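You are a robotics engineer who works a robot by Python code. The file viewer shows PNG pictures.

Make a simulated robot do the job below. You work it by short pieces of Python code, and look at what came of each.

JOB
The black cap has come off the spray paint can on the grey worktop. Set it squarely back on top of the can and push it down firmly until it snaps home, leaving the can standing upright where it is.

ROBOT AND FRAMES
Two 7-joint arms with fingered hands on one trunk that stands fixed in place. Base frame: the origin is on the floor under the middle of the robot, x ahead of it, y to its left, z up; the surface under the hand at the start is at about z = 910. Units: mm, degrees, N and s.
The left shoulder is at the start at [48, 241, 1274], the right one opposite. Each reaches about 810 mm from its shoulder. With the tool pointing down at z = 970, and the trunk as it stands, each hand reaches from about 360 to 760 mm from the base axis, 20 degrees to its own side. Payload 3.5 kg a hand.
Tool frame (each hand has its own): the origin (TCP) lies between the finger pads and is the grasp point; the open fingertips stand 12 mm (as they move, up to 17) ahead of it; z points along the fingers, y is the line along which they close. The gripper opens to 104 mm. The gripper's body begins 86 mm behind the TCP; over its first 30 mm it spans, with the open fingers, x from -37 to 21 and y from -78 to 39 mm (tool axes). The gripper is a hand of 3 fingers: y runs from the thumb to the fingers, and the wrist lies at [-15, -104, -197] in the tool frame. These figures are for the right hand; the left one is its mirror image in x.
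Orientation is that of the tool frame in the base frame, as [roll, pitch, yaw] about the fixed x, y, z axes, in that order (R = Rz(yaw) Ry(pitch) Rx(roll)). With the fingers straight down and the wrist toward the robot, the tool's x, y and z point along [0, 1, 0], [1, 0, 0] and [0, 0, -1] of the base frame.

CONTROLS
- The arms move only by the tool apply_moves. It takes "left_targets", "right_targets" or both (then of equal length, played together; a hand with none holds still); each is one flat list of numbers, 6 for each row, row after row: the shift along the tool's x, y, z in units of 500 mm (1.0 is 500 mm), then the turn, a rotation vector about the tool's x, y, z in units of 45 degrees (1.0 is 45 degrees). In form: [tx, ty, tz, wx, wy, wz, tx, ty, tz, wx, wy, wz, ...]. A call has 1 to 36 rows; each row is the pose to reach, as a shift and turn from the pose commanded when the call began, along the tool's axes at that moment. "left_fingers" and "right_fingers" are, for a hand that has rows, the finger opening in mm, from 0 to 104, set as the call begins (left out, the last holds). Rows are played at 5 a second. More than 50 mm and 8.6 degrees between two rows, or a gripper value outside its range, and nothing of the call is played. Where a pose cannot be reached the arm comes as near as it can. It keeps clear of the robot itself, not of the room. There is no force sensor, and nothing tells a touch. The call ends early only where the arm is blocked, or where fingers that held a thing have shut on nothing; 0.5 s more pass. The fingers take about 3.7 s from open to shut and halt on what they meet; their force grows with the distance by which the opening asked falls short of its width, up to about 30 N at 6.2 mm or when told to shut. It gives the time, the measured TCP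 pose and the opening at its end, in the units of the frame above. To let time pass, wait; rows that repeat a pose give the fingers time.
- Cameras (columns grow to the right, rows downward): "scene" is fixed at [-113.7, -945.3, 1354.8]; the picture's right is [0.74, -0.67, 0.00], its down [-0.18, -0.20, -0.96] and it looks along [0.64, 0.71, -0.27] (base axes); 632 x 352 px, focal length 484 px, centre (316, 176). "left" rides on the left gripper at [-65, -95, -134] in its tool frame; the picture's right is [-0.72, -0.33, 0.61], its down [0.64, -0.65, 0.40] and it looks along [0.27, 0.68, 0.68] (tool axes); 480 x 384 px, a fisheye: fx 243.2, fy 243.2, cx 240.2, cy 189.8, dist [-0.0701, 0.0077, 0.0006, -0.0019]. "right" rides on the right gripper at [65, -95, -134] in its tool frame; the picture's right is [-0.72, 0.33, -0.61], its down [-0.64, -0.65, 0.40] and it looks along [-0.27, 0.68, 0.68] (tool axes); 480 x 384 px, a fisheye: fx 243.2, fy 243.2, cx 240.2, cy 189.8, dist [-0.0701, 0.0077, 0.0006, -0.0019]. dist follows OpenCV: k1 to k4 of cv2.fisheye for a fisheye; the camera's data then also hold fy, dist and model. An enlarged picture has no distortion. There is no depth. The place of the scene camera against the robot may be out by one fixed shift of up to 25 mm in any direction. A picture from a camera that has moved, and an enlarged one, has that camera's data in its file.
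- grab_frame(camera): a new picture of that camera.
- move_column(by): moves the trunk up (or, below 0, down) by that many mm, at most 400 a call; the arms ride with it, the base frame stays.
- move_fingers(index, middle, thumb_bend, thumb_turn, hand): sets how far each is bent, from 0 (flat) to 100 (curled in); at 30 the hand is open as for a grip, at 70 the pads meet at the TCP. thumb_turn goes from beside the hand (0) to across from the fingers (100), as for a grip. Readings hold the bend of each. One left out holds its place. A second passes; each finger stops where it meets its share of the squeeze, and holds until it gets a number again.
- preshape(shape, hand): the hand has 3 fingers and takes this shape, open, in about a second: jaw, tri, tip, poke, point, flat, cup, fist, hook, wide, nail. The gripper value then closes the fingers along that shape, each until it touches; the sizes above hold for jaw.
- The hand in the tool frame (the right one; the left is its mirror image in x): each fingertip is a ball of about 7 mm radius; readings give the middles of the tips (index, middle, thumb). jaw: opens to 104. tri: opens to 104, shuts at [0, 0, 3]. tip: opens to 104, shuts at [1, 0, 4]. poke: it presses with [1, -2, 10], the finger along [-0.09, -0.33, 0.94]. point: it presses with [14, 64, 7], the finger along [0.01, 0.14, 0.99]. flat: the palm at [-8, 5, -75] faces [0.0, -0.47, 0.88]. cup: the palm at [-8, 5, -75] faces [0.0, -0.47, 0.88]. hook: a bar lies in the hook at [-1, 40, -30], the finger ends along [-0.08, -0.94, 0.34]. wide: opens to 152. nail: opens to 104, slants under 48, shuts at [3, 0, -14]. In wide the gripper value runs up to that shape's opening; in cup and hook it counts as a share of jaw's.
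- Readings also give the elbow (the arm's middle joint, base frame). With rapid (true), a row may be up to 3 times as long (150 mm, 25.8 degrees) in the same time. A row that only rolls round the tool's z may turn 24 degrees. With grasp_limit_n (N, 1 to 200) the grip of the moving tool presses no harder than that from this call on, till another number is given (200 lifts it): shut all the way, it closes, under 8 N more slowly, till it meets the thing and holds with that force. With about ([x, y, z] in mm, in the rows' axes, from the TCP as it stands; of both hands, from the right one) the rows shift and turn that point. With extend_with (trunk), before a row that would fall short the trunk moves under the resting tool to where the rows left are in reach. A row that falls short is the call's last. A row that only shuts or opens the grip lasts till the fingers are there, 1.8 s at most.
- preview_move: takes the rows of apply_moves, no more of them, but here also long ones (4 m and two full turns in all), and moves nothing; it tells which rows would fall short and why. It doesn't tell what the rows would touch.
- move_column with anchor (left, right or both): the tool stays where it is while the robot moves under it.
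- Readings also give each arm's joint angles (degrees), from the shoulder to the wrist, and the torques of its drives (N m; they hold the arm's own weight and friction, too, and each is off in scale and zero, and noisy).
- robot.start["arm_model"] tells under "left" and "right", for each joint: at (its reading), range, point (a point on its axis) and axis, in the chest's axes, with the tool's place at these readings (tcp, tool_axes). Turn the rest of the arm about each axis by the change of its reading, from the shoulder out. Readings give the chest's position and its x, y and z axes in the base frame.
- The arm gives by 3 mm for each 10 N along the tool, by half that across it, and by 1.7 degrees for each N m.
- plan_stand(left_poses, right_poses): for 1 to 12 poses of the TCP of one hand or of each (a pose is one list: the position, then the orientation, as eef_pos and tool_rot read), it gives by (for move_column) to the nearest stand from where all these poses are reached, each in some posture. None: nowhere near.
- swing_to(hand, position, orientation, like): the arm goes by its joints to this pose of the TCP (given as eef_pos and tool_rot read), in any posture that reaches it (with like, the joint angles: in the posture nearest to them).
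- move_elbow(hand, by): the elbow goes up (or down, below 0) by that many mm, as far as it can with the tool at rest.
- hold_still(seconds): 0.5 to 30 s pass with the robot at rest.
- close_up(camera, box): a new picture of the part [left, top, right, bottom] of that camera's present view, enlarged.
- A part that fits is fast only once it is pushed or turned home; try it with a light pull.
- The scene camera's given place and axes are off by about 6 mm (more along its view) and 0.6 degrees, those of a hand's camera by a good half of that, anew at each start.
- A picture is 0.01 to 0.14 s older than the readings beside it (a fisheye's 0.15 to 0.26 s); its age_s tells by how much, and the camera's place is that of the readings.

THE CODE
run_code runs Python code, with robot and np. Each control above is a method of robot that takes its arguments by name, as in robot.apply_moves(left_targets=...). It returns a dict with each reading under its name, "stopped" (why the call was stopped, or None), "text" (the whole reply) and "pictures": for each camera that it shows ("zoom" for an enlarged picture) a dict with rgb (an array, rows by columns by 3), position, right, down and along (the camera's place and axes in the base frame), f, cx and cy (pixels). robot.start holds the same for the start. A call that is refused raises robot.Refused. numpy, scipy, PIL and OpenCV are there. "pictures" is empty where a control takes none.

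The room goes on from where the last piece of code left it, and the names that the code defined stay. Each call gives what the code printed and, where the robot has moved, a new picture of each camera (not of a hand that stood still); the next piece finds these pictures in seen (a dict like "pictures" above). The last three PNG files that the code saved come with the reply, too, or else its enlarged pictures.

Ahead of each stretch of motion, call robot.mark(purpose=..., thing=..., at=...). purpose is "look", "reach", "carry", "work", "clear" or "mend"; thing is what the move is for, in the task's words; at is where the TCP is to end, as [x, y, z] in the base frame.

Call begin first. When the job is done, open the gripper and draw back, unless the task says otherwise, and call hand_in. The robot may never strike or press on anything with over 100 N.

Request:
begin()

```text
The code runs in /workdir/runs/start0.
time: 0.0
left_eef_pos: [474.3, -85.1, 1310.9]
left_tool_rot: [-180.0, -0.1, 90.1]
left_opening: 103.2
left_shape: jaw
left_bend: [30.0, 30.0, 30.0, 97.0]
left_fingertips: [[-6.0, 58.4, 2.9], [10.8, 59.3, 4.3], [0.1, -58.2, 2.2]]
left_joint angles: [106.5, -11.4, -55.2, 71.5, 50.2, -115.2, 65.8]
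left_joint torques: [8.64, 2.09, 3.71, 0.74, -0.35, 0.4, 0.06]
left_elbow: [329.2, 158.6, 1348.4]
right_eef_pos: [301.1, -448.9, 1303.1]
right_tool_rot: [-180.0, -0.1, 90.1]
right_opening: 103.9
right_shape: jaw
right_bend: [30.0, 30.0, 30.0, 97.0]
right_fingertips: [[5.9, 57.6, 2.8], [-11.1, 59.5, 3.7], [0.0, -58.6, 2.9]]
right_joint angles: [54.1, 127.0, -21.9, 117.4, 121.0, -69.6, 10.3]
right_joint torques: [0.47, 5.56, 4.1, -3.1, 0.08, 0.59, 0.15]
right_elbow: [-66.5, -489.2, 1404.1]
trunk travel left (down, up): [-369.0, 385.0]
chest position: [28.3, -1.1, 1274.4]
chest axes: [[0.9969, 0.0004, -0.0786], [-0.0004, 1.0, 0.0], [0.0786, 0.0, 0.9969]]
at 0 s; pictures: scene, right, left
```

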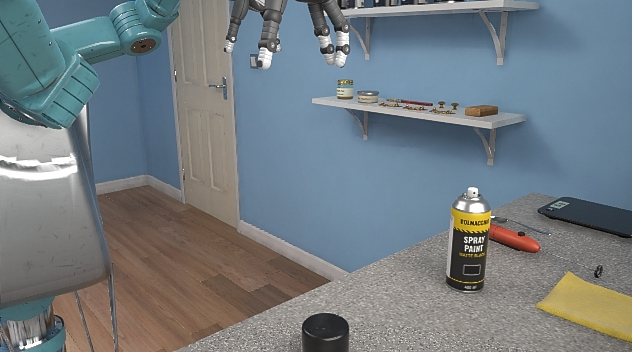

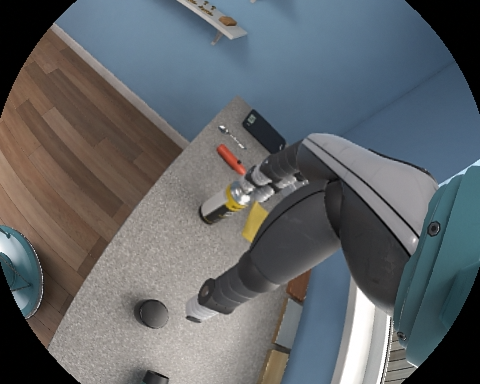

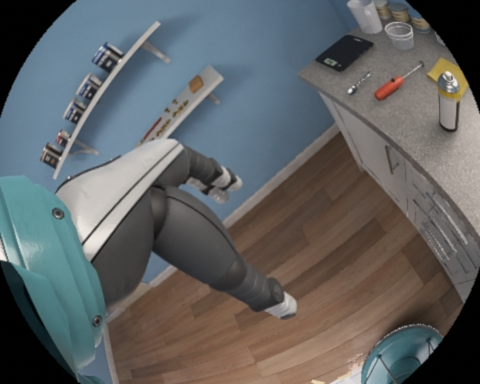

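```python
import numpy as np, cv2
from PIL import Image
S=robot.start
print(S.keys())
for k,p in S['pictures'].items():
    print(k,{a:b for a,b in p.items() if a!='rgb'})
print(S['arm_model'])
z1=robot.close_up(camera='scene',box=[400,175,540,305])['pictures']['zoom']
z2=robot.close_up(camera='scene',box=[275,290,385,352])['pictures']['zoom']
z3=robot.close_up(camera='right',box=[112,280,192,344])['pictures']['zoom']
for z in (z1,z2,z3): print({a:b for a,b in z.items() if a!='rgb'}, z['rgb'].shape)
```

```text
dict_keys(['stopped', 'text', 'time', 'left_eef_pos', 'left_tool_rot', 'left_opening', 'left_shape', 'left_bend', 'left_fingertips', 'left_joint angles', 'left_joint torques', 'left_elbow', 'right_eef_pos', 'right_tool_rot', 'right_opening', 'right_shape', 'right_bend', 'right_fingertips', 'right_joint angles', 'right_joint torques', 'right_elbow', 'trunk travel left (down, up)', 'chest position', 'chest axes', 'pictures', 'arm_model'])
scene {'position': array([-113.7, -945.3, 1354.8]), 'right': array([ 0.7431, -0.6692,  0.    ]), 'down': array([-0.1837, -0.2039, -0.9616]), 'along': array([ 0.6435,  0.7145, -0.2745]), 'f': 483.6, 'cx': 316.0, 'cy': 176.0, 'age_s': 0.038}
right {'position': array([ 205. , -383.3, 1437. ]), 'right': array([ 0.3265, -0.7195,  0.6128]), 'down': array([-0.652 , -0.6409, -0.4052]), 'along': array([ 0.6843, -0.2673, -0.6784]), 'f': 243.2, 'cx': 240.2, 'cy': 189.8, 'fy': 243.2, 'dist': array([-0.0701,  0.0077,  0.0006, -0.0019]), 'model': 'fisheye', 'age_s': 0.203}
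left {'position': array([ 380.4, -150.9, 1445.6]), 'right': array([-0.325 , -0.7197, -0.6135]), 'down': array([-0.6534,  0.64  , -0.4045]), 'along': array([ 0.6837,  0.2693, -0.6782]), 'f': 243.2, 'cx': 240.2, 'cy': 189.8, 'fy': 243.2, 'dist': array([-0.0701,  0.0077,  0.0006, -0.0019]), 'model': 'fisheye', 'age_s': 0.235}
{'left': {'at': [106.52, -11.41, -55.17, 71.46, 50.24, -115.17, 65.83], 'range': [[-66.0, 170.0], [-23.0, 147.0], [-147.0, 147.0], [2.0, 144.0], [-164.0, 164.0], [-115.0, 115.0], [-172.0, 172.0]], 'point': [[20.0, 173.5, 0.0], [20.0, 240.5, 0.0], [105.0, 222.6, 25.2], [294.3, 157.7, 98.5], [322.5, 86.1, 151.7], [322.0, -70.2, 258.5], [358.4, -70.1, 217.3]], 'axis': [[0.0, -1.0, 0.0], [-0.2844, 0.0, 0.9587], [-0.9398, 0.1979, -0.2788], [0.1251, -0.5599, -0.8191], [0.0028, 0.8258, -0.564], [-0.6827, -0.4105, -0.6045], [-0.6625, -0.0011, 0.749]], 'slides': [False, False, False, False, False, False, False], 'tcp': [441.6, -85.1, 70.0], 'tool_axes': [[-0.0016, 1.0, 0.0001], [0.9969, 0.0015, 0.0783], [0.0783, 0.0002, -0.9969]]}, 'right': {'at': [54.08, 127.01, -21.9, 117.39, 120.97, -69.56, 10.26], 'range': [[-66.0, 170.0], [-23.0, 147.0], [-147.0, 147.0], [2.0, 144.0], [-164.0, 164.0], [-115.0, 115.0], [-172.0, 172.0]], 'point': [[20.0, -173.5, 0.0], [20.0, -240.5, 0.0], [-24.1, -312.8, 31.9], [-104.4, -487.8, 123.1], [-24.4, -496.2, 170.8], [150.1, -464.4, 237.0], [186.6, -464.3, 195.8]], 'axis': [[0.0, -1.0, 0.0], [-0.5867, 0.0, -0.8098], [-0.4874, -0.7986, 0.3531], [-0.3812, 0.5585, 0.7368], [0.9217, 0.168, 0.3495], [0.1349, -0.9839, 0.1172], [0.6627, 0.0016, -0.7489]], 'slides': [False, False, False, False, False, False, False], 'tcp': [269.7, -448.9, 48.6], 'tool_axes': [[-0.0015, 1.0, 0.0009], [0.9969, 0.0014, 0.0785], [0.0785, 0.001, -0.9969]]}}
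{'position': array([-113.7, -945.3, 1354.8]), 'right': array([ 0.7431, -0.6692,  0.    ]), 'down': array([-0.1837, -0.2039, -0.9616]), 'along': array([ 0.6435,  0.7145, -0.2745]), 'f': 1309.3, 'cx': -101.0, 'cy': 2.7, 'age_s': 0.038} (352, 632, 3)
{'position': array([-113.7, -945.3, 1354.8]), 'right': array([ 0.7431, -0.6692,  0.    ]), 'down': array([-0.1837, -0.2039, -0.9616]), 'along': array([ 0.6435,  0.7145, -0.2745]), 'f': 2745.4, 'cx': 236.5, 'cy': -647.2, 'age_s': 0.038} (352, 632, 3)
{'position': array([ 205. , -383.3, 1437. ]), 'right': array([ 0.3265, -0.7195,  0.6128]), 'down': array([-0.652 , -0.6409, -0.4052]), 'along': array([ 0.6843, -0.2673, -0.6784]), 'f': 890.5, 'cx': 670.3, 'cy': -341.6, 'age_s': 0.203} (480, 480, 3)
at 0 s; pictures: 002_zoom.png, 003_zoom.png, 004_zoom.png
```

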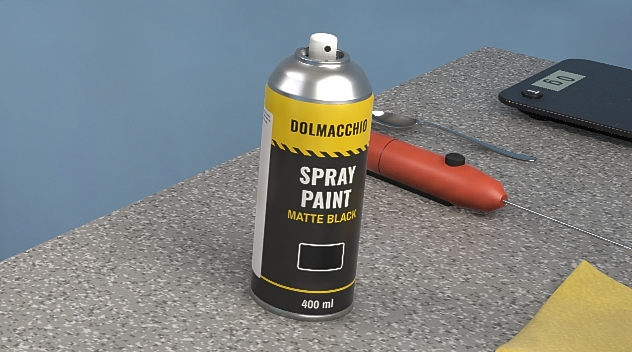

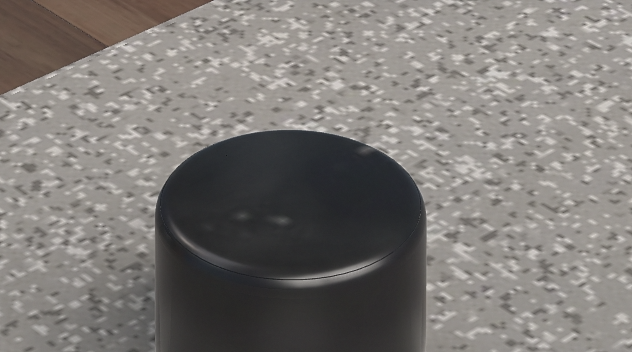

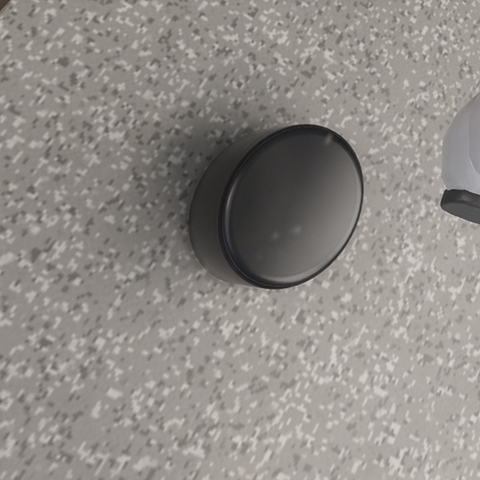

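```python
def zoom(cam,box):
    return robot.close_up(camera=cam,box=box)['pictures']['zoom']
def save(p,name,s=1):
    im=Image.fromarray(p['rgb'] if isinstance(p,dict) else p)
    if s!=1: im=im.resize((int(im.width*s),int(im.height*s)),Image.LANCZOS)
    im.save(name)
z4=zoom('right',[190,165,270,235])
z5=zoom('left',[412,62,480,138])
z6=zoom('scene',[430,180,520,230])
save(z4,'a.png',2);save(z5,'b.png',2);save(z6,'c.png',2)
for z in (z4,z5,z6): print({a:b for a,b in z.items() if a!='rgb'}, z['rgb'].shape)
```

```text
{'position': array([ 205. , -383.3, 1437. ]), 'right': array([ 0.3265, -0.7195,  0.6128]), 'down': array([-0.652 , -0.6409, -0.4052]), 'along': array([ 0.6843, -0.2673, -0.6784]), 'f': 1418.5, 'cx': 302.4, 'cy': 177.7, 'age_s': 0.203} (480, 480, 3)
{'position': array([ 380.4, -150.9, 1445.6]), 'right': array([-0.325 , -0.7197, -0.6135]), 'down': array([-0.6534,  0.64  , -0.4045]), 'along': array([ 0.6837,  0.2693, -0.6782]), 'f': 257.2, 'cx': -71.8, 'cy': 551.4, 'age_s': 0.235} (480, 480, 3)
{'position': array([-113.7, -945.3, 1354.8]), 'right': array([ 0.7431, -0.6692,  0.    ]), 'down': array([-0.1837, -0.2039, -0.9616]), 'along': array([ 0.6435,  0.7145, -0.2745]), 'f': 3395.6, 'cx': -800.5, 'cy': -27.6, 'age_s': 0.038} (352, 632, 3)
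at 0 s; pictures: a.png, b.png, c.png
```

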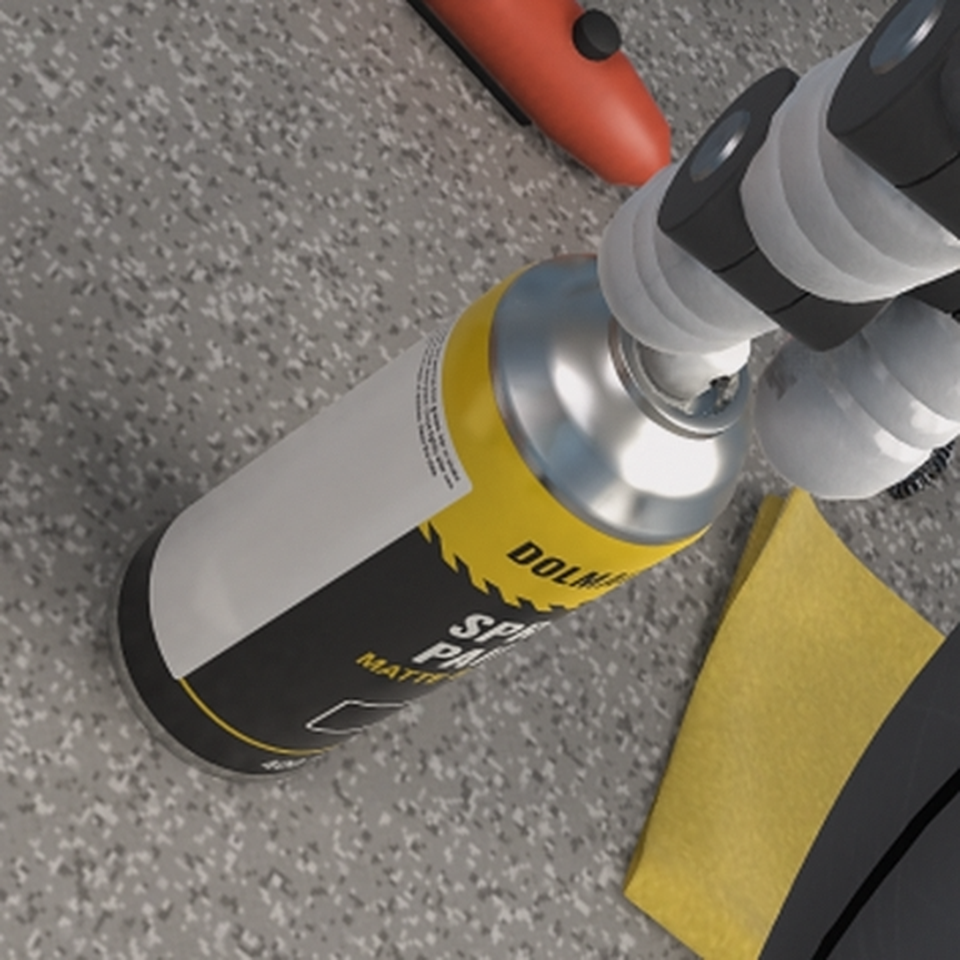

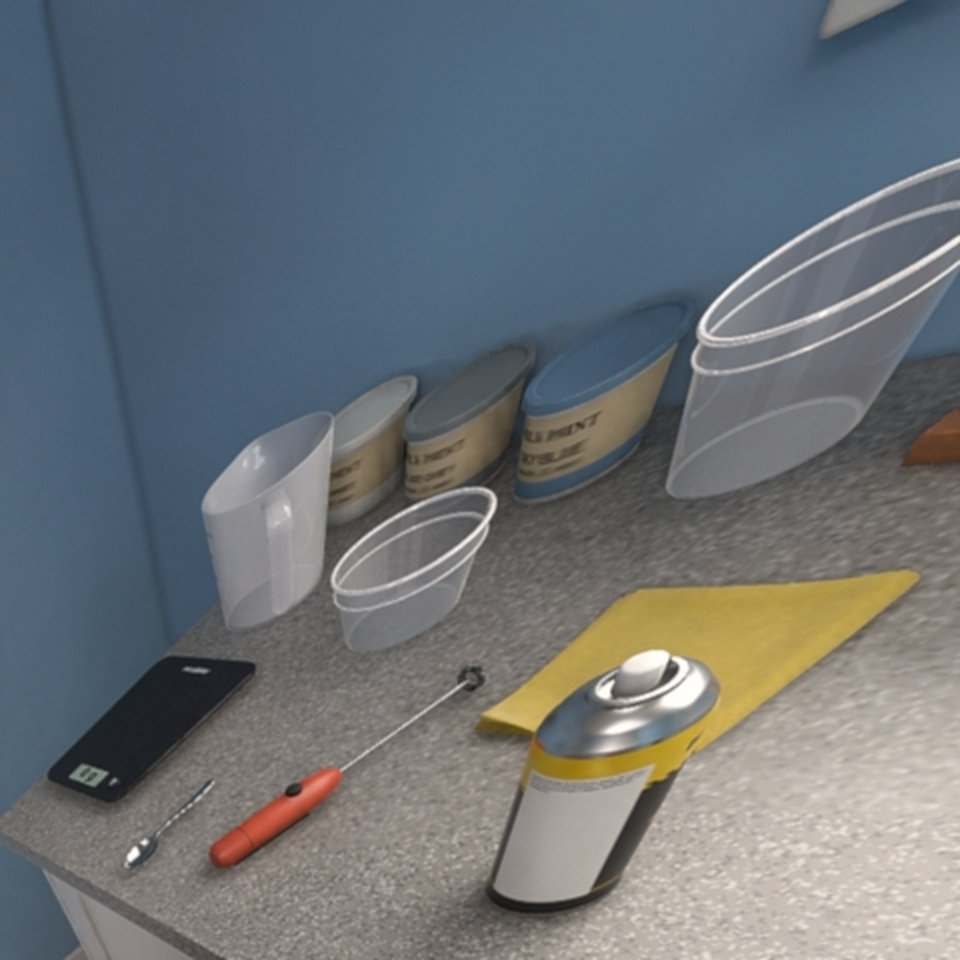

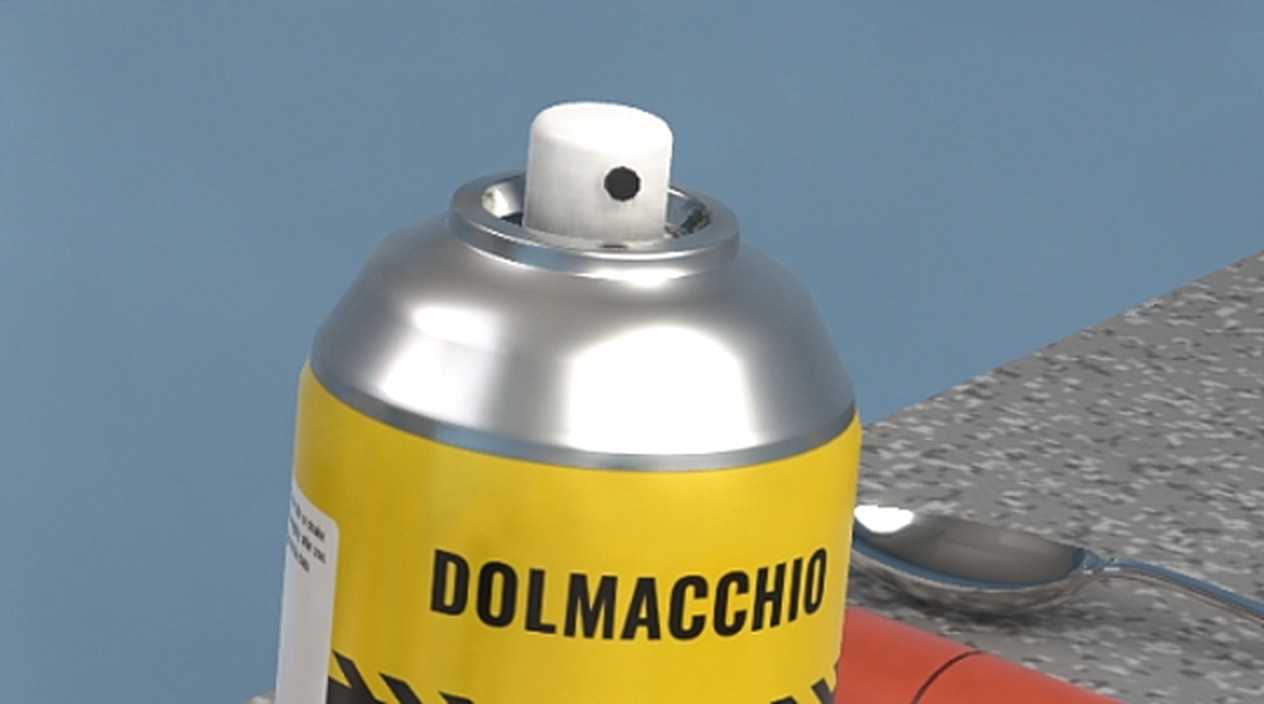

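```python
def ray(p,u,v):
    x=(u-p['cx'])/p['f']; y=(v-p['cy'])/p.get('fy',p['f'])
    if p.get('model')=='fisheye':
        td=np.hypot(x,y); k=p['dist']; th=td
        for i in range(30):
            th=td/(1+k[0]*th**2+k[1]*th**4+k[2]*th**6+k[3]*th**8)
        d=np.array([np.sin(th)*x/td,np.sin(th)*y/td,np.cos(th)])
    else: d=np.array([x,y,1.])
    d=d[0]*p['right']+d[1]*p['down']+d[2]*p['along']
    return np.array(p['position']),d/np.linalg.norm(d)
def proj(p,P):
    P=np.atleast_2d(P)-p['position']
    x=P@p['right'];y=P@p['down'];z=P@p['along']
    if p.get('model')=='fisheye':
        r=np.hypot(x,y);th=np.arctan2(r,z);k=p['dist']
        td=th*(1+k[0]*th**2+k[1]*th**4+k[2]*th**6+k[3]*th**8)
        return np.c_[p['cx']+p['f']*td*x/r,p['cy']+p['fy']*td*y/r]
    return np.c_[p['cx']+p['f']*x/z,p['cy']+p['f']*y/z]
def tri(rs):
    A=np.zeros((3,3));b=np.zeros(3)
    for o,d in rs:
        M=np.eye(3)-np.outer(d,d);A+=M;b+=M@o
    P=np.linalg.solve(A,b)
    return P,[np.linalg.norm(np.cross(P-o,d)) for o,d in rs]
def onz(r,z):
    o,d=r; return o+d*(z-o[2])/d[2]
np.set_printoptions(precision=2,suppress=True)
# valve cup ring centre
rs=[ray(z4,683/2,365/2),ray(z5,643/2,680/2),ray(z6,595/2,212/2)]
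print(tri(rs),tri(rs[:2]),tri(rs[1:]),tri([rs[0],rs[2]]))
print('nozzle top',tri([ray(z5,646/2,661/2),ray(z6,602/2,122/2)]))
print('cap top',tri([ray(z2,290,203),ray(z3,292,206)]))
print('button',tri([ray(z1,455,157),ray(z4,600/2,33/2),ray(z5,293/2,788/2)]))
```

```text
(array([ 587.25, -541.63, 1086.84]), [np.float64(12.015182905552807), np.float64(7.9811183676905575), np.float64(18.73812352905245)]) (array([ 589.76, -544.77, 1070.62]), [np.float64(2.137571128793965), np.float64(2.1375711287938386)]) (array([ 592.19, -541.33, 1091.27]), [np.float64(12.978016243613572), np.float64(12.978016243613482)]) (array([ 582.68, -544.93, 1093.01]), [np.float64(14.948322144216041), np.float64(14.948322144216196)])
nozzle top (array([ 593.7 , -540.65, 1102.14]), [np.float64(12.71947735352673), np.float64(12.719477353526667)])
cap top (array([ 268.68, -525.8 ,  980.81]), [np.float64(9.681863062511223), np.float64(9.681863062511152)])
button (array([ 801.69, -536.49,  956.17]), [np.float64(20.21907805117507), np.float64(14.082471556893742), np.float64(6.915938864214922)])
at 0 s; pictures: none, as the robot has not moved
```

```python
def virt(p,target,half=60,N=800,up=np.array([0,0,1.])):
    o=np.array(p['position']);a=np.array(target)-o;D=np.linalg.norm(a);a/=D
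    r=np.cross(a,up);r/=np.linalg.norm(r);d=np.cross(a,r)
    f=N/2*D/half
    uu,vv=np.meshgrid(np.arange(N)+.5,np.arange(N)+.5)
    P=o+((uu.ravel()-N/2)/f)[:,None]*r*D+((vv.ravel()-N/2)/f)[:,None]*d*D+a*D
    q=(proj(p,P)-0.5).reshape(N,N,2).astype(np.float32)
    im=cv2.remap(p['rgb'],q[...,0],q[...,1],cv2.INTER_CUBIC)
    return dict(rgb=im,position=o,right=r,down=d,along=a,f=f,cx=N/2,cy=N/2)
def look(cam,target,half=60,N=800,full=None):
    if full is None: full=robot.grab_frame(camera=cam)['pictures'][cam]
    o=np.array(full['position']);a=np.array(target,float)-o;D=np.linalg.norm(a);a/=D
    r=np.cross(a,[0,0,1.]);r/=np.linalg.norm(r);d=np.cross(a,r)
    t=np.linspace(0,2*np.pi,24)
    q=proj(full,np.array(target)+half*(np.cos(t)[:,None]*r+np.sin(t)[:,None]*d))
    H,W=full['rgb'].shape[:2]
    box=[int(max(0,q[:,0].min())),int(max(0,q[:,1].min())),int(min(W,q[:,0].max()+1)),int(min(H,q[:,1].max()+1))]
    z=zoom(cam,box)
    return virt(z,target,half,N)
vS=look('scene',[588,-544,1025],110,900,S['pictures']['scene'])
vR=look('right',[588,-544,1000],100,900,S['pictures']['right'])
vL=virt(zoom('left',[432,76,466,124]),[588,-544,1000],100,900)
save(vS,'a.png');save(vR,'b.png');save(vL,'c.png')
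```

```text
at 0 s; pictures: a.png, b.png, c.png
```

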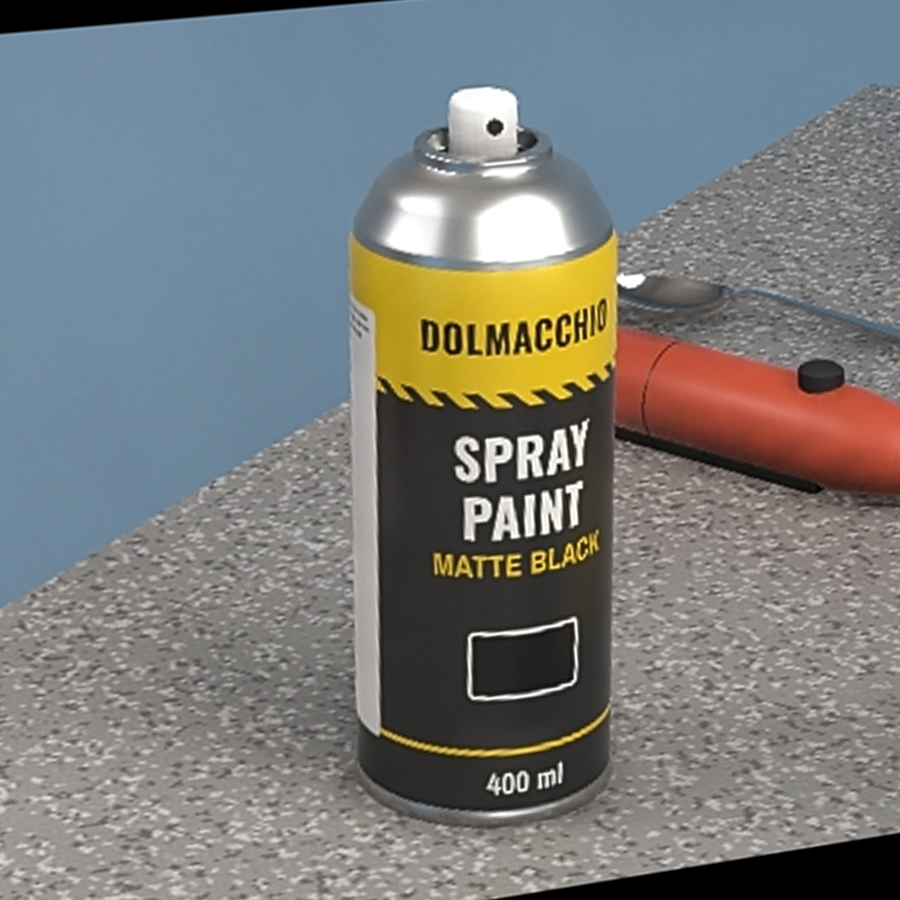

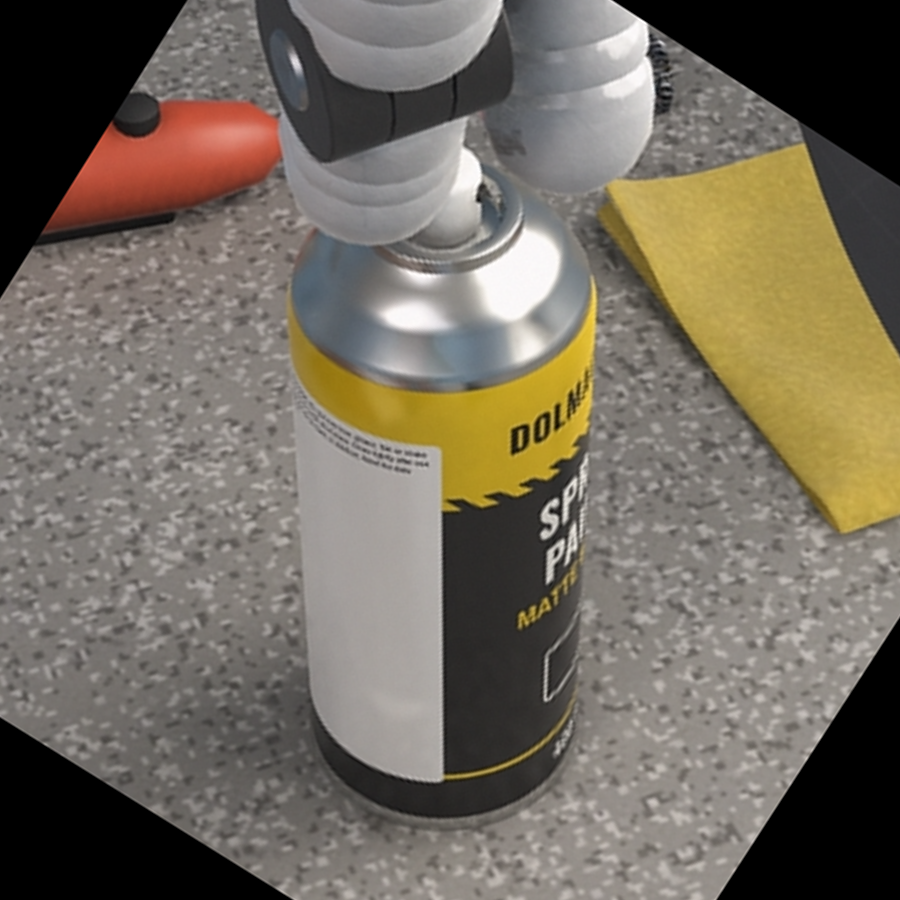

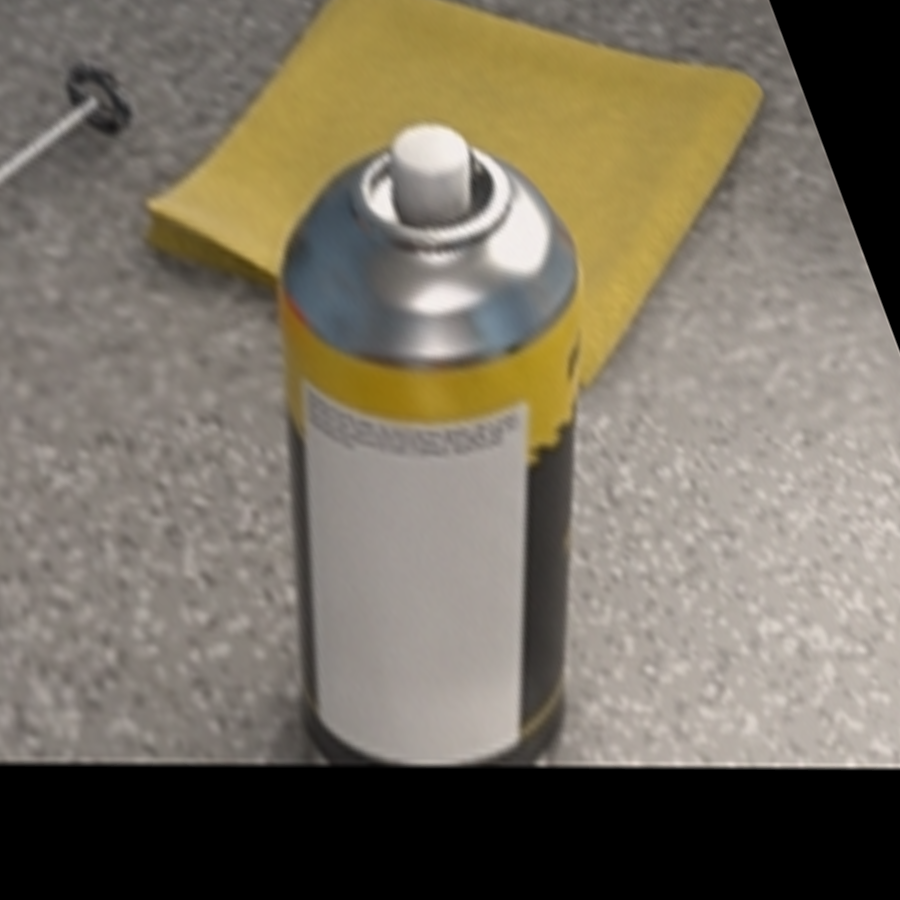

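```python
from scipy.spatial.transform import Rotation as Rot
def Rm(rpy): return Rot.from_euler('xyz',rpy,degrees=True).as_matrix()
zf=zoom('scene',[215,0,365,84])
im=cv2.resize(zf['rgb'],None,fx=2,fy=2,interpolation=cv2.INTER_CUBIC)
tipsW={}
for h in ('left','right'):
    T=np.array(S[h+'_eef_pos'])+np.array(S[h+'_fingertips'])@Rm(S[h+'_tool_rot']).T
    tipsW[h]=T
    q=proj(zf,T)*2; print(h,T,q)
    for a in q: cv2.circle(im,(int(a[0]),int(a[1])),4,(255,0,0),-1)
save(im,'a.png')
cS=look('scene',[268,-526,985],55,800,S['pictures']['scene'])
cR=look('right',[270,-530,945],55,800,S['pictures']['right'])
save(cS,'b.png');save(cR,'c.png')
```

```text
left [[ 532.71  -90.99 1307.99]
 [ 533.58  -74.19 1306.62]
 [ 416.1   -85.1  1308.7 ]] [[493.75 508.17]
 [457.31 511.33]
 [ 88.39 519.02]]
right [[ 358.69 -442.89 1300.31]
 [ 360.62 -459.89 1299.38]
 [ 242.5  -449.   1300.2 ]] [[ 938.61  657.07]
 [1017.81  668.34]
 [ 393.63  702.62]]
at 0 s; pictures: a.png, b.png, c.png
```

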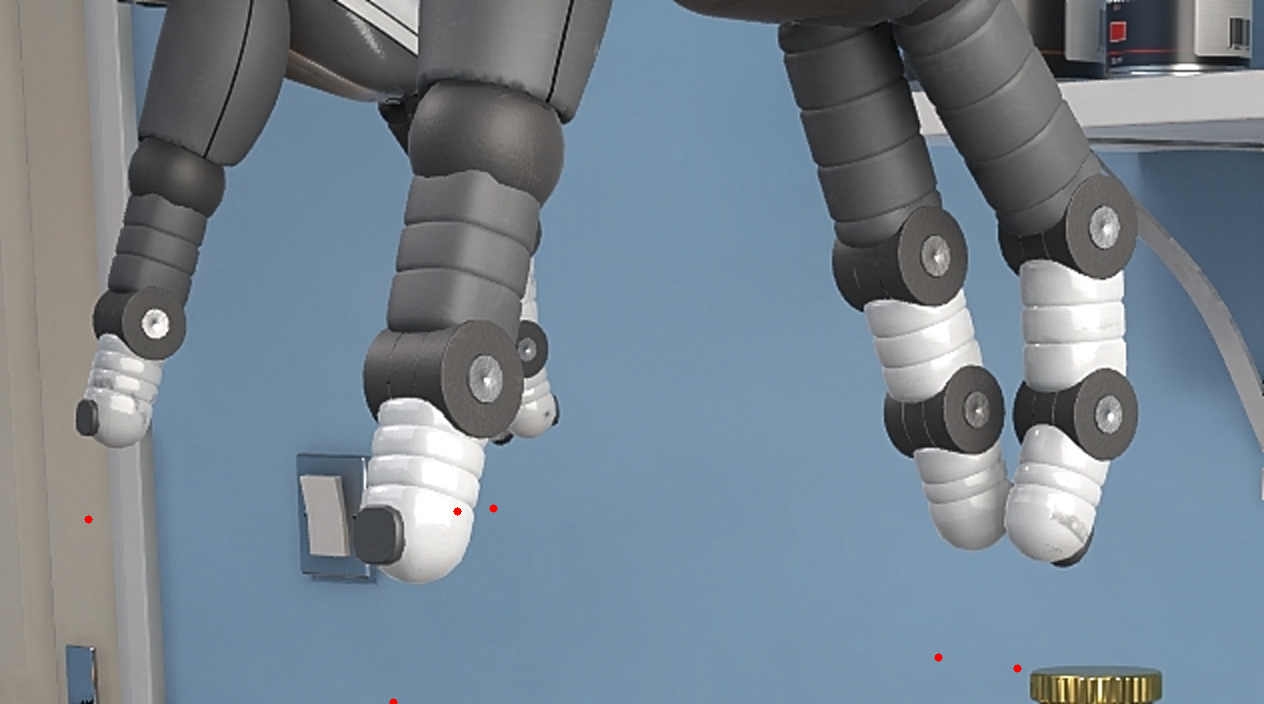

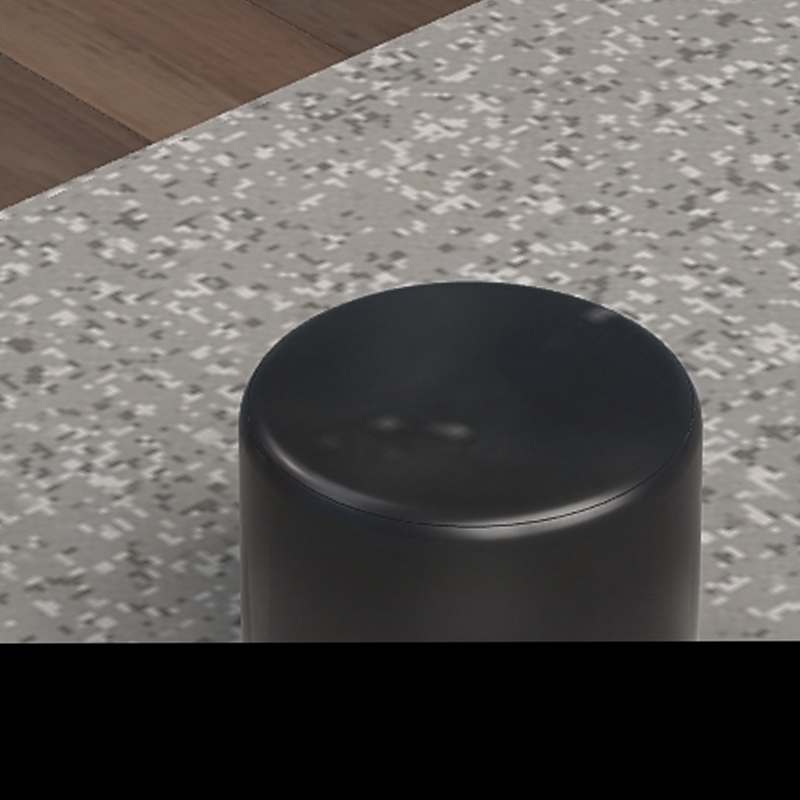

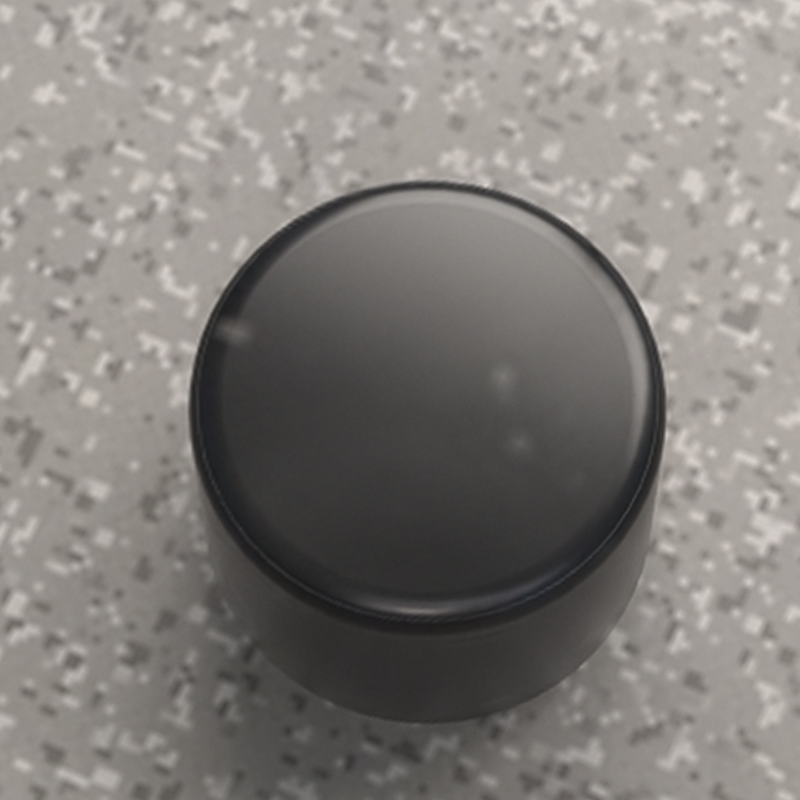

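```python
from scipy.optimize import least_squares
def corr(p,c):
    # c: shift & rotation in base axes
    q=dict(p);Rr=Rot.from_rotvec(np.radians(c[3:6])).as_matrix()
    q['position']=np.array(p['position'])+c[:3]
    for k in ('right','down','along'): q[k]=Rr@p[k]
    return q
pts=[[('S',vS,375,312),('R',vR,441,448),('L',vL,528,402)],
[('S',vS,380,736),('R',vR,443,782),('L',vL,520,741)],
[('S',vS,820,368),('R',vR,135,105),('L',z5,293/2,788/2)],
[('S',z1,583,260),('R',vR,610,182),('L',vL,148,204)],
[('S',cS,388,424),('R',cR,518,442)],
[('S',cS,455,431),('R',cR,502,376)],
[('S',cS,598,316),('R',cR,236,331)]]
known=[(tipsW['left'][2],120,418),(tipsW['left'][0],531,415),(tipsW['right'][0],969,510),(tipsW['right'][1],1047,520),(tipsW['right'][2],420,532)]
def axdist(r,c):
    o,d=r;n=np.array([d[1],-d[0]]);n/=np.linalg.norm(n)
    return (o[:2]-c)@n   # + : ray passes right of axis
def res(x,verbose=False):
    C={'S':x[0:6],'R':x[6:12],'L':x[12:18]}
    cx,cy,rad,zt,zy,zr,zn=x[18:25]; px,py,pr,pz=x[25:29]
    P=x[29:].reshape(-1,3)
    r=list(x[0:3]/15)+list(x[3:6]/.45)+list(x[6:9]/2.5)+list(x[9:12]/.25)+list(x[12:15]/2.5)+list(x[15:18]/.25)
    def RY(c,p,u,v): return ray(corr(p,C[c]),u,v)
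    def pr_(c,p,u,v,X,s):
        o,d=RY(c,p,u,v); return list(np.cross(np.array(X)-o,d)/s)
    for X,ob in zip(P,pts):
        for o in ob: r+=pr_(*o,X,0.6)
    for X,u,v in known: r+=pr_('S',zf,u/2,v/2,X,1.2)
    c=np.array([cx,cy])
    for o in [('S',vS,483,143),('R',vR,447,212),('L',vL,435,192)]: r+=pr_(*o,[cx,cy,zr],.8)
    for o in [('S',vS,483,98),('L',vL,430,148)]: r+=pr_(*o,[cx,cy,zn],.6)
    for o in [('S',vS,349,245),('S',vS,357,760),('R',vR,288,310),('R',vR,311,710),('L',vL,280,290),('L',vL,302,700)]: r.append((axdist(RY(*o),c)+rad)/.4)
    for o in [('S',vS,618,245),('S',vS,611,760),('R',vR,597,290),('R',vR,580,700),('L',vL,582,280),('L',vL,566,700)]: r.append((axdist(RY(*o),c)-rad)/.4)
    for o in [('S',vS,483,270),('R',vR,440,392),('L',vL,430,368)]: r.append((np.linalg.norm(onz(RY(*o),zy)[:2]-c)-rad+1)/1.)
    for o in [('S',vS,485,827),('R',vR,445,831)]: r.append((np.linalg.norm(onz(RY(*o),zt)[:2]-c)-rad+.5)/1.)
    c2=np.array([px,py])
    for o in [('S',cS,239,430),('R',cR,190,410)]: r.append((axdist(RY(*o),c2)+pr)/.3)
    for o in [('S',cS,703,430),('R',cR,666,410)]: r.append((axdist(RY(*o),c2)-pr)/.3)
    r.append((np.linalg.norm(onz(RY('R',cR,428,723),zt)[:2]-c2)-pr)/.4)
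    for o in [('S',cS,470,399),('R',cR,428,397)]: r+=pr_(*o,[px,py,pz],.7)
    return np.array(r)
x0=np.r_[np.zeros(18),590,-545,33,905,1050,1072,1085,270,-530,31,960,np.concatenate([tri([ray(*o[1:]) for o in ob])[0] for ob in pts])]
sol=least_squares(res,x0);x=sol.x
sd=np.sqrt(np.diag(np.linalg.inv(sol.jac.T@sol.jac)))
print(sol.cost*2,len(sol.fun));print(x[:18].reshape(3,6));print(x[18:25],sd[18:25]);print(x[25:29],sd[25:29]);print(x[29:].reshape(-1,3))
X0=x.copy()
```

```text
966.8530206796593 130
[[ 22.43  17.89 -34.09   0.6   -0.42   0.96]
 [  4.96  -4.11  -7.83   0.03  -0.53   0.31]
 [ -1.8   -3.65  -4.81  -0.3   -0.05  -0.59]]
[ 579.17 -536.95   30.16  903.7  1051.88 1086.03 1097.76] [2.27 2.02 0.23 3.1  2.07 1.93 1.83]
[ 273.05 -526.87   30.16  976.1 ] [1.6  1.81 0.26 2.59]
[[ 550.   -523.5  1052.88]
 [ 549.53 -523.26  947.44]
 [ 779.38 -528.37  967.22]
 [ 720.7  -643.29  948.22]
 [ 259.87 -523.49  977.14]
 [ 265.17 -530.64  977.25]
 [ 298.44 -522.32  977.33]]
at 0 s; pictures: none, as the robot has not moved
```

```python
print(sol.fun[18:18+54].reshape(-1,3)); print(sol.fun[72:87].reshape(-1,3)); print(sol.fun[87:])
kn=known; known=[]
sol2=least_squares(res,x0);x=sol2.x
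sd=np.sqrt(np.diag(np.linalg.inv(sol2.jac.T@sol2.jac)))
print(sol2.cost*2,len(sol2.fun));print(x[:18].reshape(3,6));print(x[18:25],sd[18:25]);print(x[25:29],sd[25:29]);print(x[29:].reshape(-1,3))
print(sol2.fun)
known=kn
```

```text
[[ 1.32 -3.47 -2.07]
 [ 0.02  2.63 -0.93]
 [ 2.39  0.57  0.51]
 [ 0.75 -3.34 -2.33]
 [ 0.29  2.92 -0.62]
 [ 1.89  0.41  0.35]
 [ 0.74 -3.59 -2.23]
 [ 1.27  3.63  0.46]
 [ 0.52  0.15  0.32]
 [ 0.5  -3.52 -1.59]
 [ 1.27  3.65 -0.6 ]
 [ 0.67 -0.31  0.78]
 [-0.26 -1.22 -1.7 ]
 [ 1.18  1.71 -0.39]
 [-0.23 -1.18 -1.61]
 [ 1.13  1.62 -0.37]
 [-0.15 -1.12 -1.49]
 [ 1.06  1.52 -0.24]]
[[ 1.65 -1.01 -1.4 ]
 [ 1.93 -1.43  0.44]
 [-0.29  0.35  1.9 ]
 [-0.41  0.52  2.53]
 [-0.55  0.3  -2.04]]
[  2.06  -3.06   0.79   0.35   2.61  -0.77   1.53   1.55  -0.8    1.76
  -2.43   1.03   3.31   1.61   0.15  -2.84  -3.16  -2.33  -3.87  -1.23
  -1.38  -0.19  -0.53   0.88   2.29   0.91   2.79  -8.43 -11.37 -12.65
  -6.47 -13.48  -0.78  -1.28   0.01   1.2   -4.37   1.34  -0.97   0.3
   4.04   1.8    0.01]
421.3991808636411 115
[[ 25.    37.25 -41.27   1.22  -1.     0.89]
 [  4.23   3.11   1.12   0.3   -0.23   0.28]
 [ -4.92  -4.15   0.02  -0.08   0.14  -0.64]]
[ 568.27 -524.59   29.78  918.64 1078.14 1097.87 1108.39] [3.98 3.53 0.37 6.67 4.8  4.62 4.52]
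[ 269.01 -515.63   29.57  987.06] [2.17 3.3  0.39 5.73]
[[ 540.86 -512.7  1064.6 ]
 [ 539.84 -512.03  961.94]
 [ 763.28 -516.61  982.51]
 [ 706.28 -628.81  962.85]
 [ 256.03 -513.14  988.07]
 [ 261.21 -520.16  988.21]
 [ 294.07 -511.74  988.39]]
[  1.67   2.48  -2.75   2.72  -2.23   1.99   1.69   1.24   0.45   1.18
  -0.9    1.1   -1.97  -1.66   0.01  -0.31   0.58  -2.54   0.3   -0.6
  -0.19  -0.21   0.55  -0.39   0.54  -0.04   0.28   0.28  -1.3   -0.95
   0.58   1.83  -0.1    0.15  -0.38   0.33   0.46  -2.81  -2.15   1.51
   2.85   0.98   0.09   0.2   -0.09   0.29  -1.74  -0.72   0.88   2.52
  -0.39  -0.12  -0.74   0.65  -0.18  -0.82  -1.19   0.82   1.17  -0.26
  -0.14  -0.69  -0.97   0.68   0.96  -0.22  -0.06  -0.46  -0.63   0.45
   0.63  -0.1    0.22  -0.34   0.05  -0.82   0.6   -1.11  -0.     0.59
  -0.63   0.02  -0.06  -0.03   0.2   -0.22   0.36  -0.64  -2.16  -0.67
  -3.06  -0.13  -0.01   0.19  -1.71   0.96   1.78  -0.8    1.53   0.19
  -0.11  -0.46  -6.29 -14.86   0.37  -1.69  -0.7    1.77  -3.18   0.85
  -0.59   0.22   2.57   1.2   -0.02]
at 0 s; pictures: none, as the robot has not moved
```

```python
def front(r,z,c):
    o,d=r;h=d[:2]/np.linalg.norm(d[:2]);return -(onz(r,z)[:2]-c)@h
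def res(x,verbose=False):
    C={'S':x[0:6],'R':x[6:12],'L':x[12:18]}
    cx,cy,rad,zt,zy,zr,zn=x[18:25]; px,py,pr,pz=x[25:29]
    P=x[29:].reshape(-1,3)
    r=list(x[0:3]/15)+list(x[3:6]/.45)+list(x[6:9]/2.5)+list(x[9:12]/.25)+list(x[12:15]/2.5)+list(x[15:18]/.25)
    def RY(c,p,u,v): return ray(corr(p,C[c]),u,v)
    def pr_(c,p,u,v,X,s):
        o,d=RY(c,p,u,v); return list(np.cross(np.array(X)-o,d)/s)
    for X,ob in zip(P,pts):
        for o in ob: r+=pr_(*o,X,0.6)
    for X,u,v in known: r+=pr_('S',zf,u/2,v/2,X,1.5)
    c=np.array([cx,cy])
    for o in [('S',vS,483,143),('R',vR,447,212),('L',vL,435,192)]: r+=pr_(*o,[cx,cy,zr],.8)
    for o in [('S',vS,483,98),('L',vL,430,148)]: r+=pr_(*o,[cx,cy,zn],.6)
    for o in [('S',vS,349,245),('S',vS,357,760),('R',vR,288,310),('R',vR,311,710),('L',vL,280,290),('L',vL,302,700)]: r.append((axdist(RY(*o),c)+rad)/.4)
    for o in [('S',vS,618,245),('S',vS,611,760),('R',vR,597,290),('R',vR,580,700),('L',vL,582,280),('L',vL,566,700)]: r.append((axdist(RY(*o),c)-rad)/.4)
    for o in [('S',vS,483,270),('R',vR,440,392),('L',vL,430,368)]: r.append((front(RY(*o),zy,c)-rad+1)/1.)
    for o in [('S',vS,485,827),('R',vR,445,831)]: r.append((front(RY(*o),zt,c)-rad+.5)/1.)
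    c2=np.array([px,py])
    for o in [('S',cS,239,430),('R',cR,190,410)]: r.append((axdist(RY(*o),c2)+pr)/.3)
    for o in [('S',cS,703,430),('R',cR,666,410)]: r.append((axdist(RY(*o),c2)-pr)/.3)
    r.append((front(RY('R',cR,428,723),zt,c2)-pr)/.4)
    for o in [('S',cS,470,399),('R',cR,428,397)]: r+=pr_(*o,[px,py,pz],.7)
    return np.array(r)
sol=least_squares(res,x0);x=sol.x
sd=np.sqrt(np.diag(np.linalg.inv(sol.jac.T@sol.jac)))
print(sol.cost*2,len(sol.fun));print(x[:18].reshape(3,6));print(x[18:25],sd[18:25]);print(x[25:29],sd[25:29]);print(x[29:].reshape(-1,3))
print(sol.fun)
X0=x.copy()
```

```text
33.9458466645737 130
[[  2.     0.2  -24.22   0.2    0.23   0.56]
 [  1.66  -1.48   0.56  -0.12  -0.39   0.11]
 [ -1.1    0.37   2.94  -0.     0.05  -0.14]]
[ 589.18 -542.67   32.12  911.7  1056.83 1077.32 1088.51] [2.42 2.17 0.25 3.24 2.17 2.14 2.04]
[ 269.75 -529.26   31.63  962.7 ] [1.67 1.92 0.28 2.89]
[[ 559.96 -529.92 1041.87]
 [ 559.54 -530.04  930.86]
 [ 802.08 -536.16  948.7 ]
 [ 740.28 -656.29  929.52]
 [ 256.03 -527.97  964.05]
 [ 261.56 -535.46  964.16]
 [ 296.49 -526.95  963.82]]
[ 0.13  0.01 -1.61  0.45  0.52  1.24  0.66 -0.59  0.22 -0.49 -1.56  0.42
 -0.44  0.15  1.18 -0.02  0.21 -0.56  0.11 -0.34 -0.24 -0.12 -0.05 -0.09
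  0.46  0.29 -0.07 -0.02 -0.04 -0.07  0.15  0.14  0.07 -0.13 -0.06 -0.
 -0.23  0.39 -0.12  0.39 -0.46  0.62 -0.42  0.12 -0.45  0.22  0.07  0.51
 -0.55  0.55 -0.87  0.15 -0.62  0.7   0.04  0.16  0.22 -0.15 -0.22  0.05
  0.05  0.24  0.32 -0.23 -0.32  0.08  0.05  0.34  0.44 -0.32 -0.46  0.08
 -0.02  0.01 -0.15 -0.4   0.29 -0.64 -0.16  0.18  0.43 -0.25  0.29  0.65
  0.37 -0.27 -0.    0.15 -0.26 -0.01 -0.63  0.2  -0.76  0.07  0.77 -0.77
  0.07 -0.15 -0.04  0.26 -0.06  0.22  0.21 -0.18 -0.44 -0.96  0.81  0.27
  0.16  0.11 -0.92  1.71 -1.53  0.29  0.19 -0.38 -0.15 -0.67  0.74 -0.4
  1.09  0.84 -1.03  1.18 -0.01  0.07  0.07 -0.17 -0.   -0.02]
at 0 s; pictures: none, as the robot has not moved
```

```python
cmdP=np.array(S['right_eef_pos'],float); cmdR=Rm(S['right_tool_rot'])
def rows(poses):
    out=[]
    for P,R in poses:
        out+=list(cmdR.T@(np.array(P)-cmdP)/500)+list(np.degrees(Rot.from_matrix(cmdR.T@R).as_rotvec())/45)
    return [float(v) for v in out]
def Ry(yaw): return Rm([180,0,yaw])
for yaw in (90,75,60,45,30):
    R=Ry(yaw)
    r=robot.preview_move(right_targets=rows([([270,-529,1020],R),([270,-529,946],R),([300,-531,1100],R),([589,-543,1150],R),([589,-543,1075],R)]))
    print(yaw,r['text'])
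```

```text
90 every row is in reach
right fingertips at the last pose, as now bent (base frame): [[647.0, -537.0, 1072.0], [648.0, -554.0, 1071.0], [530.0, -543.0, 1073.0]]
75 every row is in reach
right fingertips at the last pose, as now bent (base frame): [[646.0, -553.0, 1072.0], [643.0, -569.0, 1071.0], [532.0, -528.0, 1073.0]]
60 every row is in reach
right fingertips at the last pose, as now bent (base frame): [[642.0, -567.0, 1072.0], [634.0, -582.0, 1071.0], [538.0, -514.0, 1073.0]]
45 every row is in reach
right fingertips at the last pose, as now bent (base frame): [[634.0, -580.0, 1072.0], [623.0, -593.0, 1071.0], [547.0, -502.0, 1073.0]]
30 every row is in reach
right fingertips at the last pose, as now bent (base frame): [[623.0, -591.0, 1072.0], [609.0, -600.0, 1071.0], [559.0, -492.0, 1073.0]]
at 0 s; pictures: scene
```

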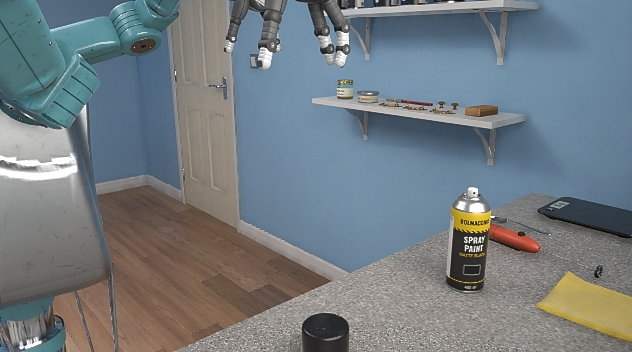

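```python
zz=zoom('right',[110,340,200,384])
print(onz(ray(S['pictures']['right'],150,380),910))
```

```text
[ 112.35 -601.51  910.  ]
at 0 s; pictures: 020_zoom.png
```

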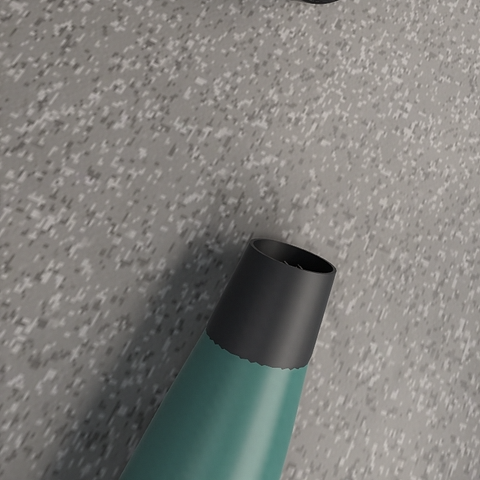

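```python
from scipy.spatial.transform import Slerp
last=S
def play(poses,**kw):
    global cmdP,cmdR,last
    r=robot.apply_moves(right_targets=rows(poses),**kw)
    cmdP=np.array(poses[-1][0],float);cmdR=poses[-1][1];last=r
    print('stopped',r['stopped'],'t',r['time'],'cmd',cmdP)
    for k in ('eef_pos','tool_rot','opening','fingertips','joint angles','joint torques','elbow'): print(' ',k,r['right_'+k])
    return r
def line(P,R=None,n=None,ease=True):
    P=np.array(P,float);R=cmdR if R is None else R
    if n is None: n=max(2,int(np.ceil(np.linalg.norm(P-cmdP)/28)))
    sl=Slerp([0,1],Rot.from_matrix([cmdR,R]))
    t=np.arange(1,n+1)/n
    if ease: t=(1-np.cos(np.pi*t))/2
    return [(cmdP+(P-cmdP)*s,sl(min(1,s)).as_matrix()) for s in t]
robot.mark(purpose='reach',thing='black cap',at=[270,-528,947])
r=play(line([270,-528,995],Ry(90),12))
print(r['chest position'],r['left_eef_pos'])
cR2=look('right',[270,-529,940],60,900)
cS2=look('scene',[268,-526,1010],75,900)
save(cR2,'a.png');save(cS2,'b.png')
```

```text
stopped None t 2.8 cmd [ 270. -528.  995.]
  eef_pos [270.0, -529.0, 993.7]
  tool_rot [-180.0, -0.1, 90.1]
  opening 103.8
  fingertips [[5.9, 57.6, 2.8], [-11.1, 59.5, 3.7], [0.0, -58.6, 2.9]]
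  joint angles [63.4, 121.8, -92.0, 121.1, 91.2, -20.2, -2.4]
  joint torques [-0.6, 4.93, 4.37, -0.42, 0.1, 0.64, 0.2]
  elbow [-67.8, -512.4, 1341.8]
[28.4, -1.1, 1274.4] [474.4, -85.1, 1310.9]
at 3 s; pictures: scene, right, a.png, b.png
```

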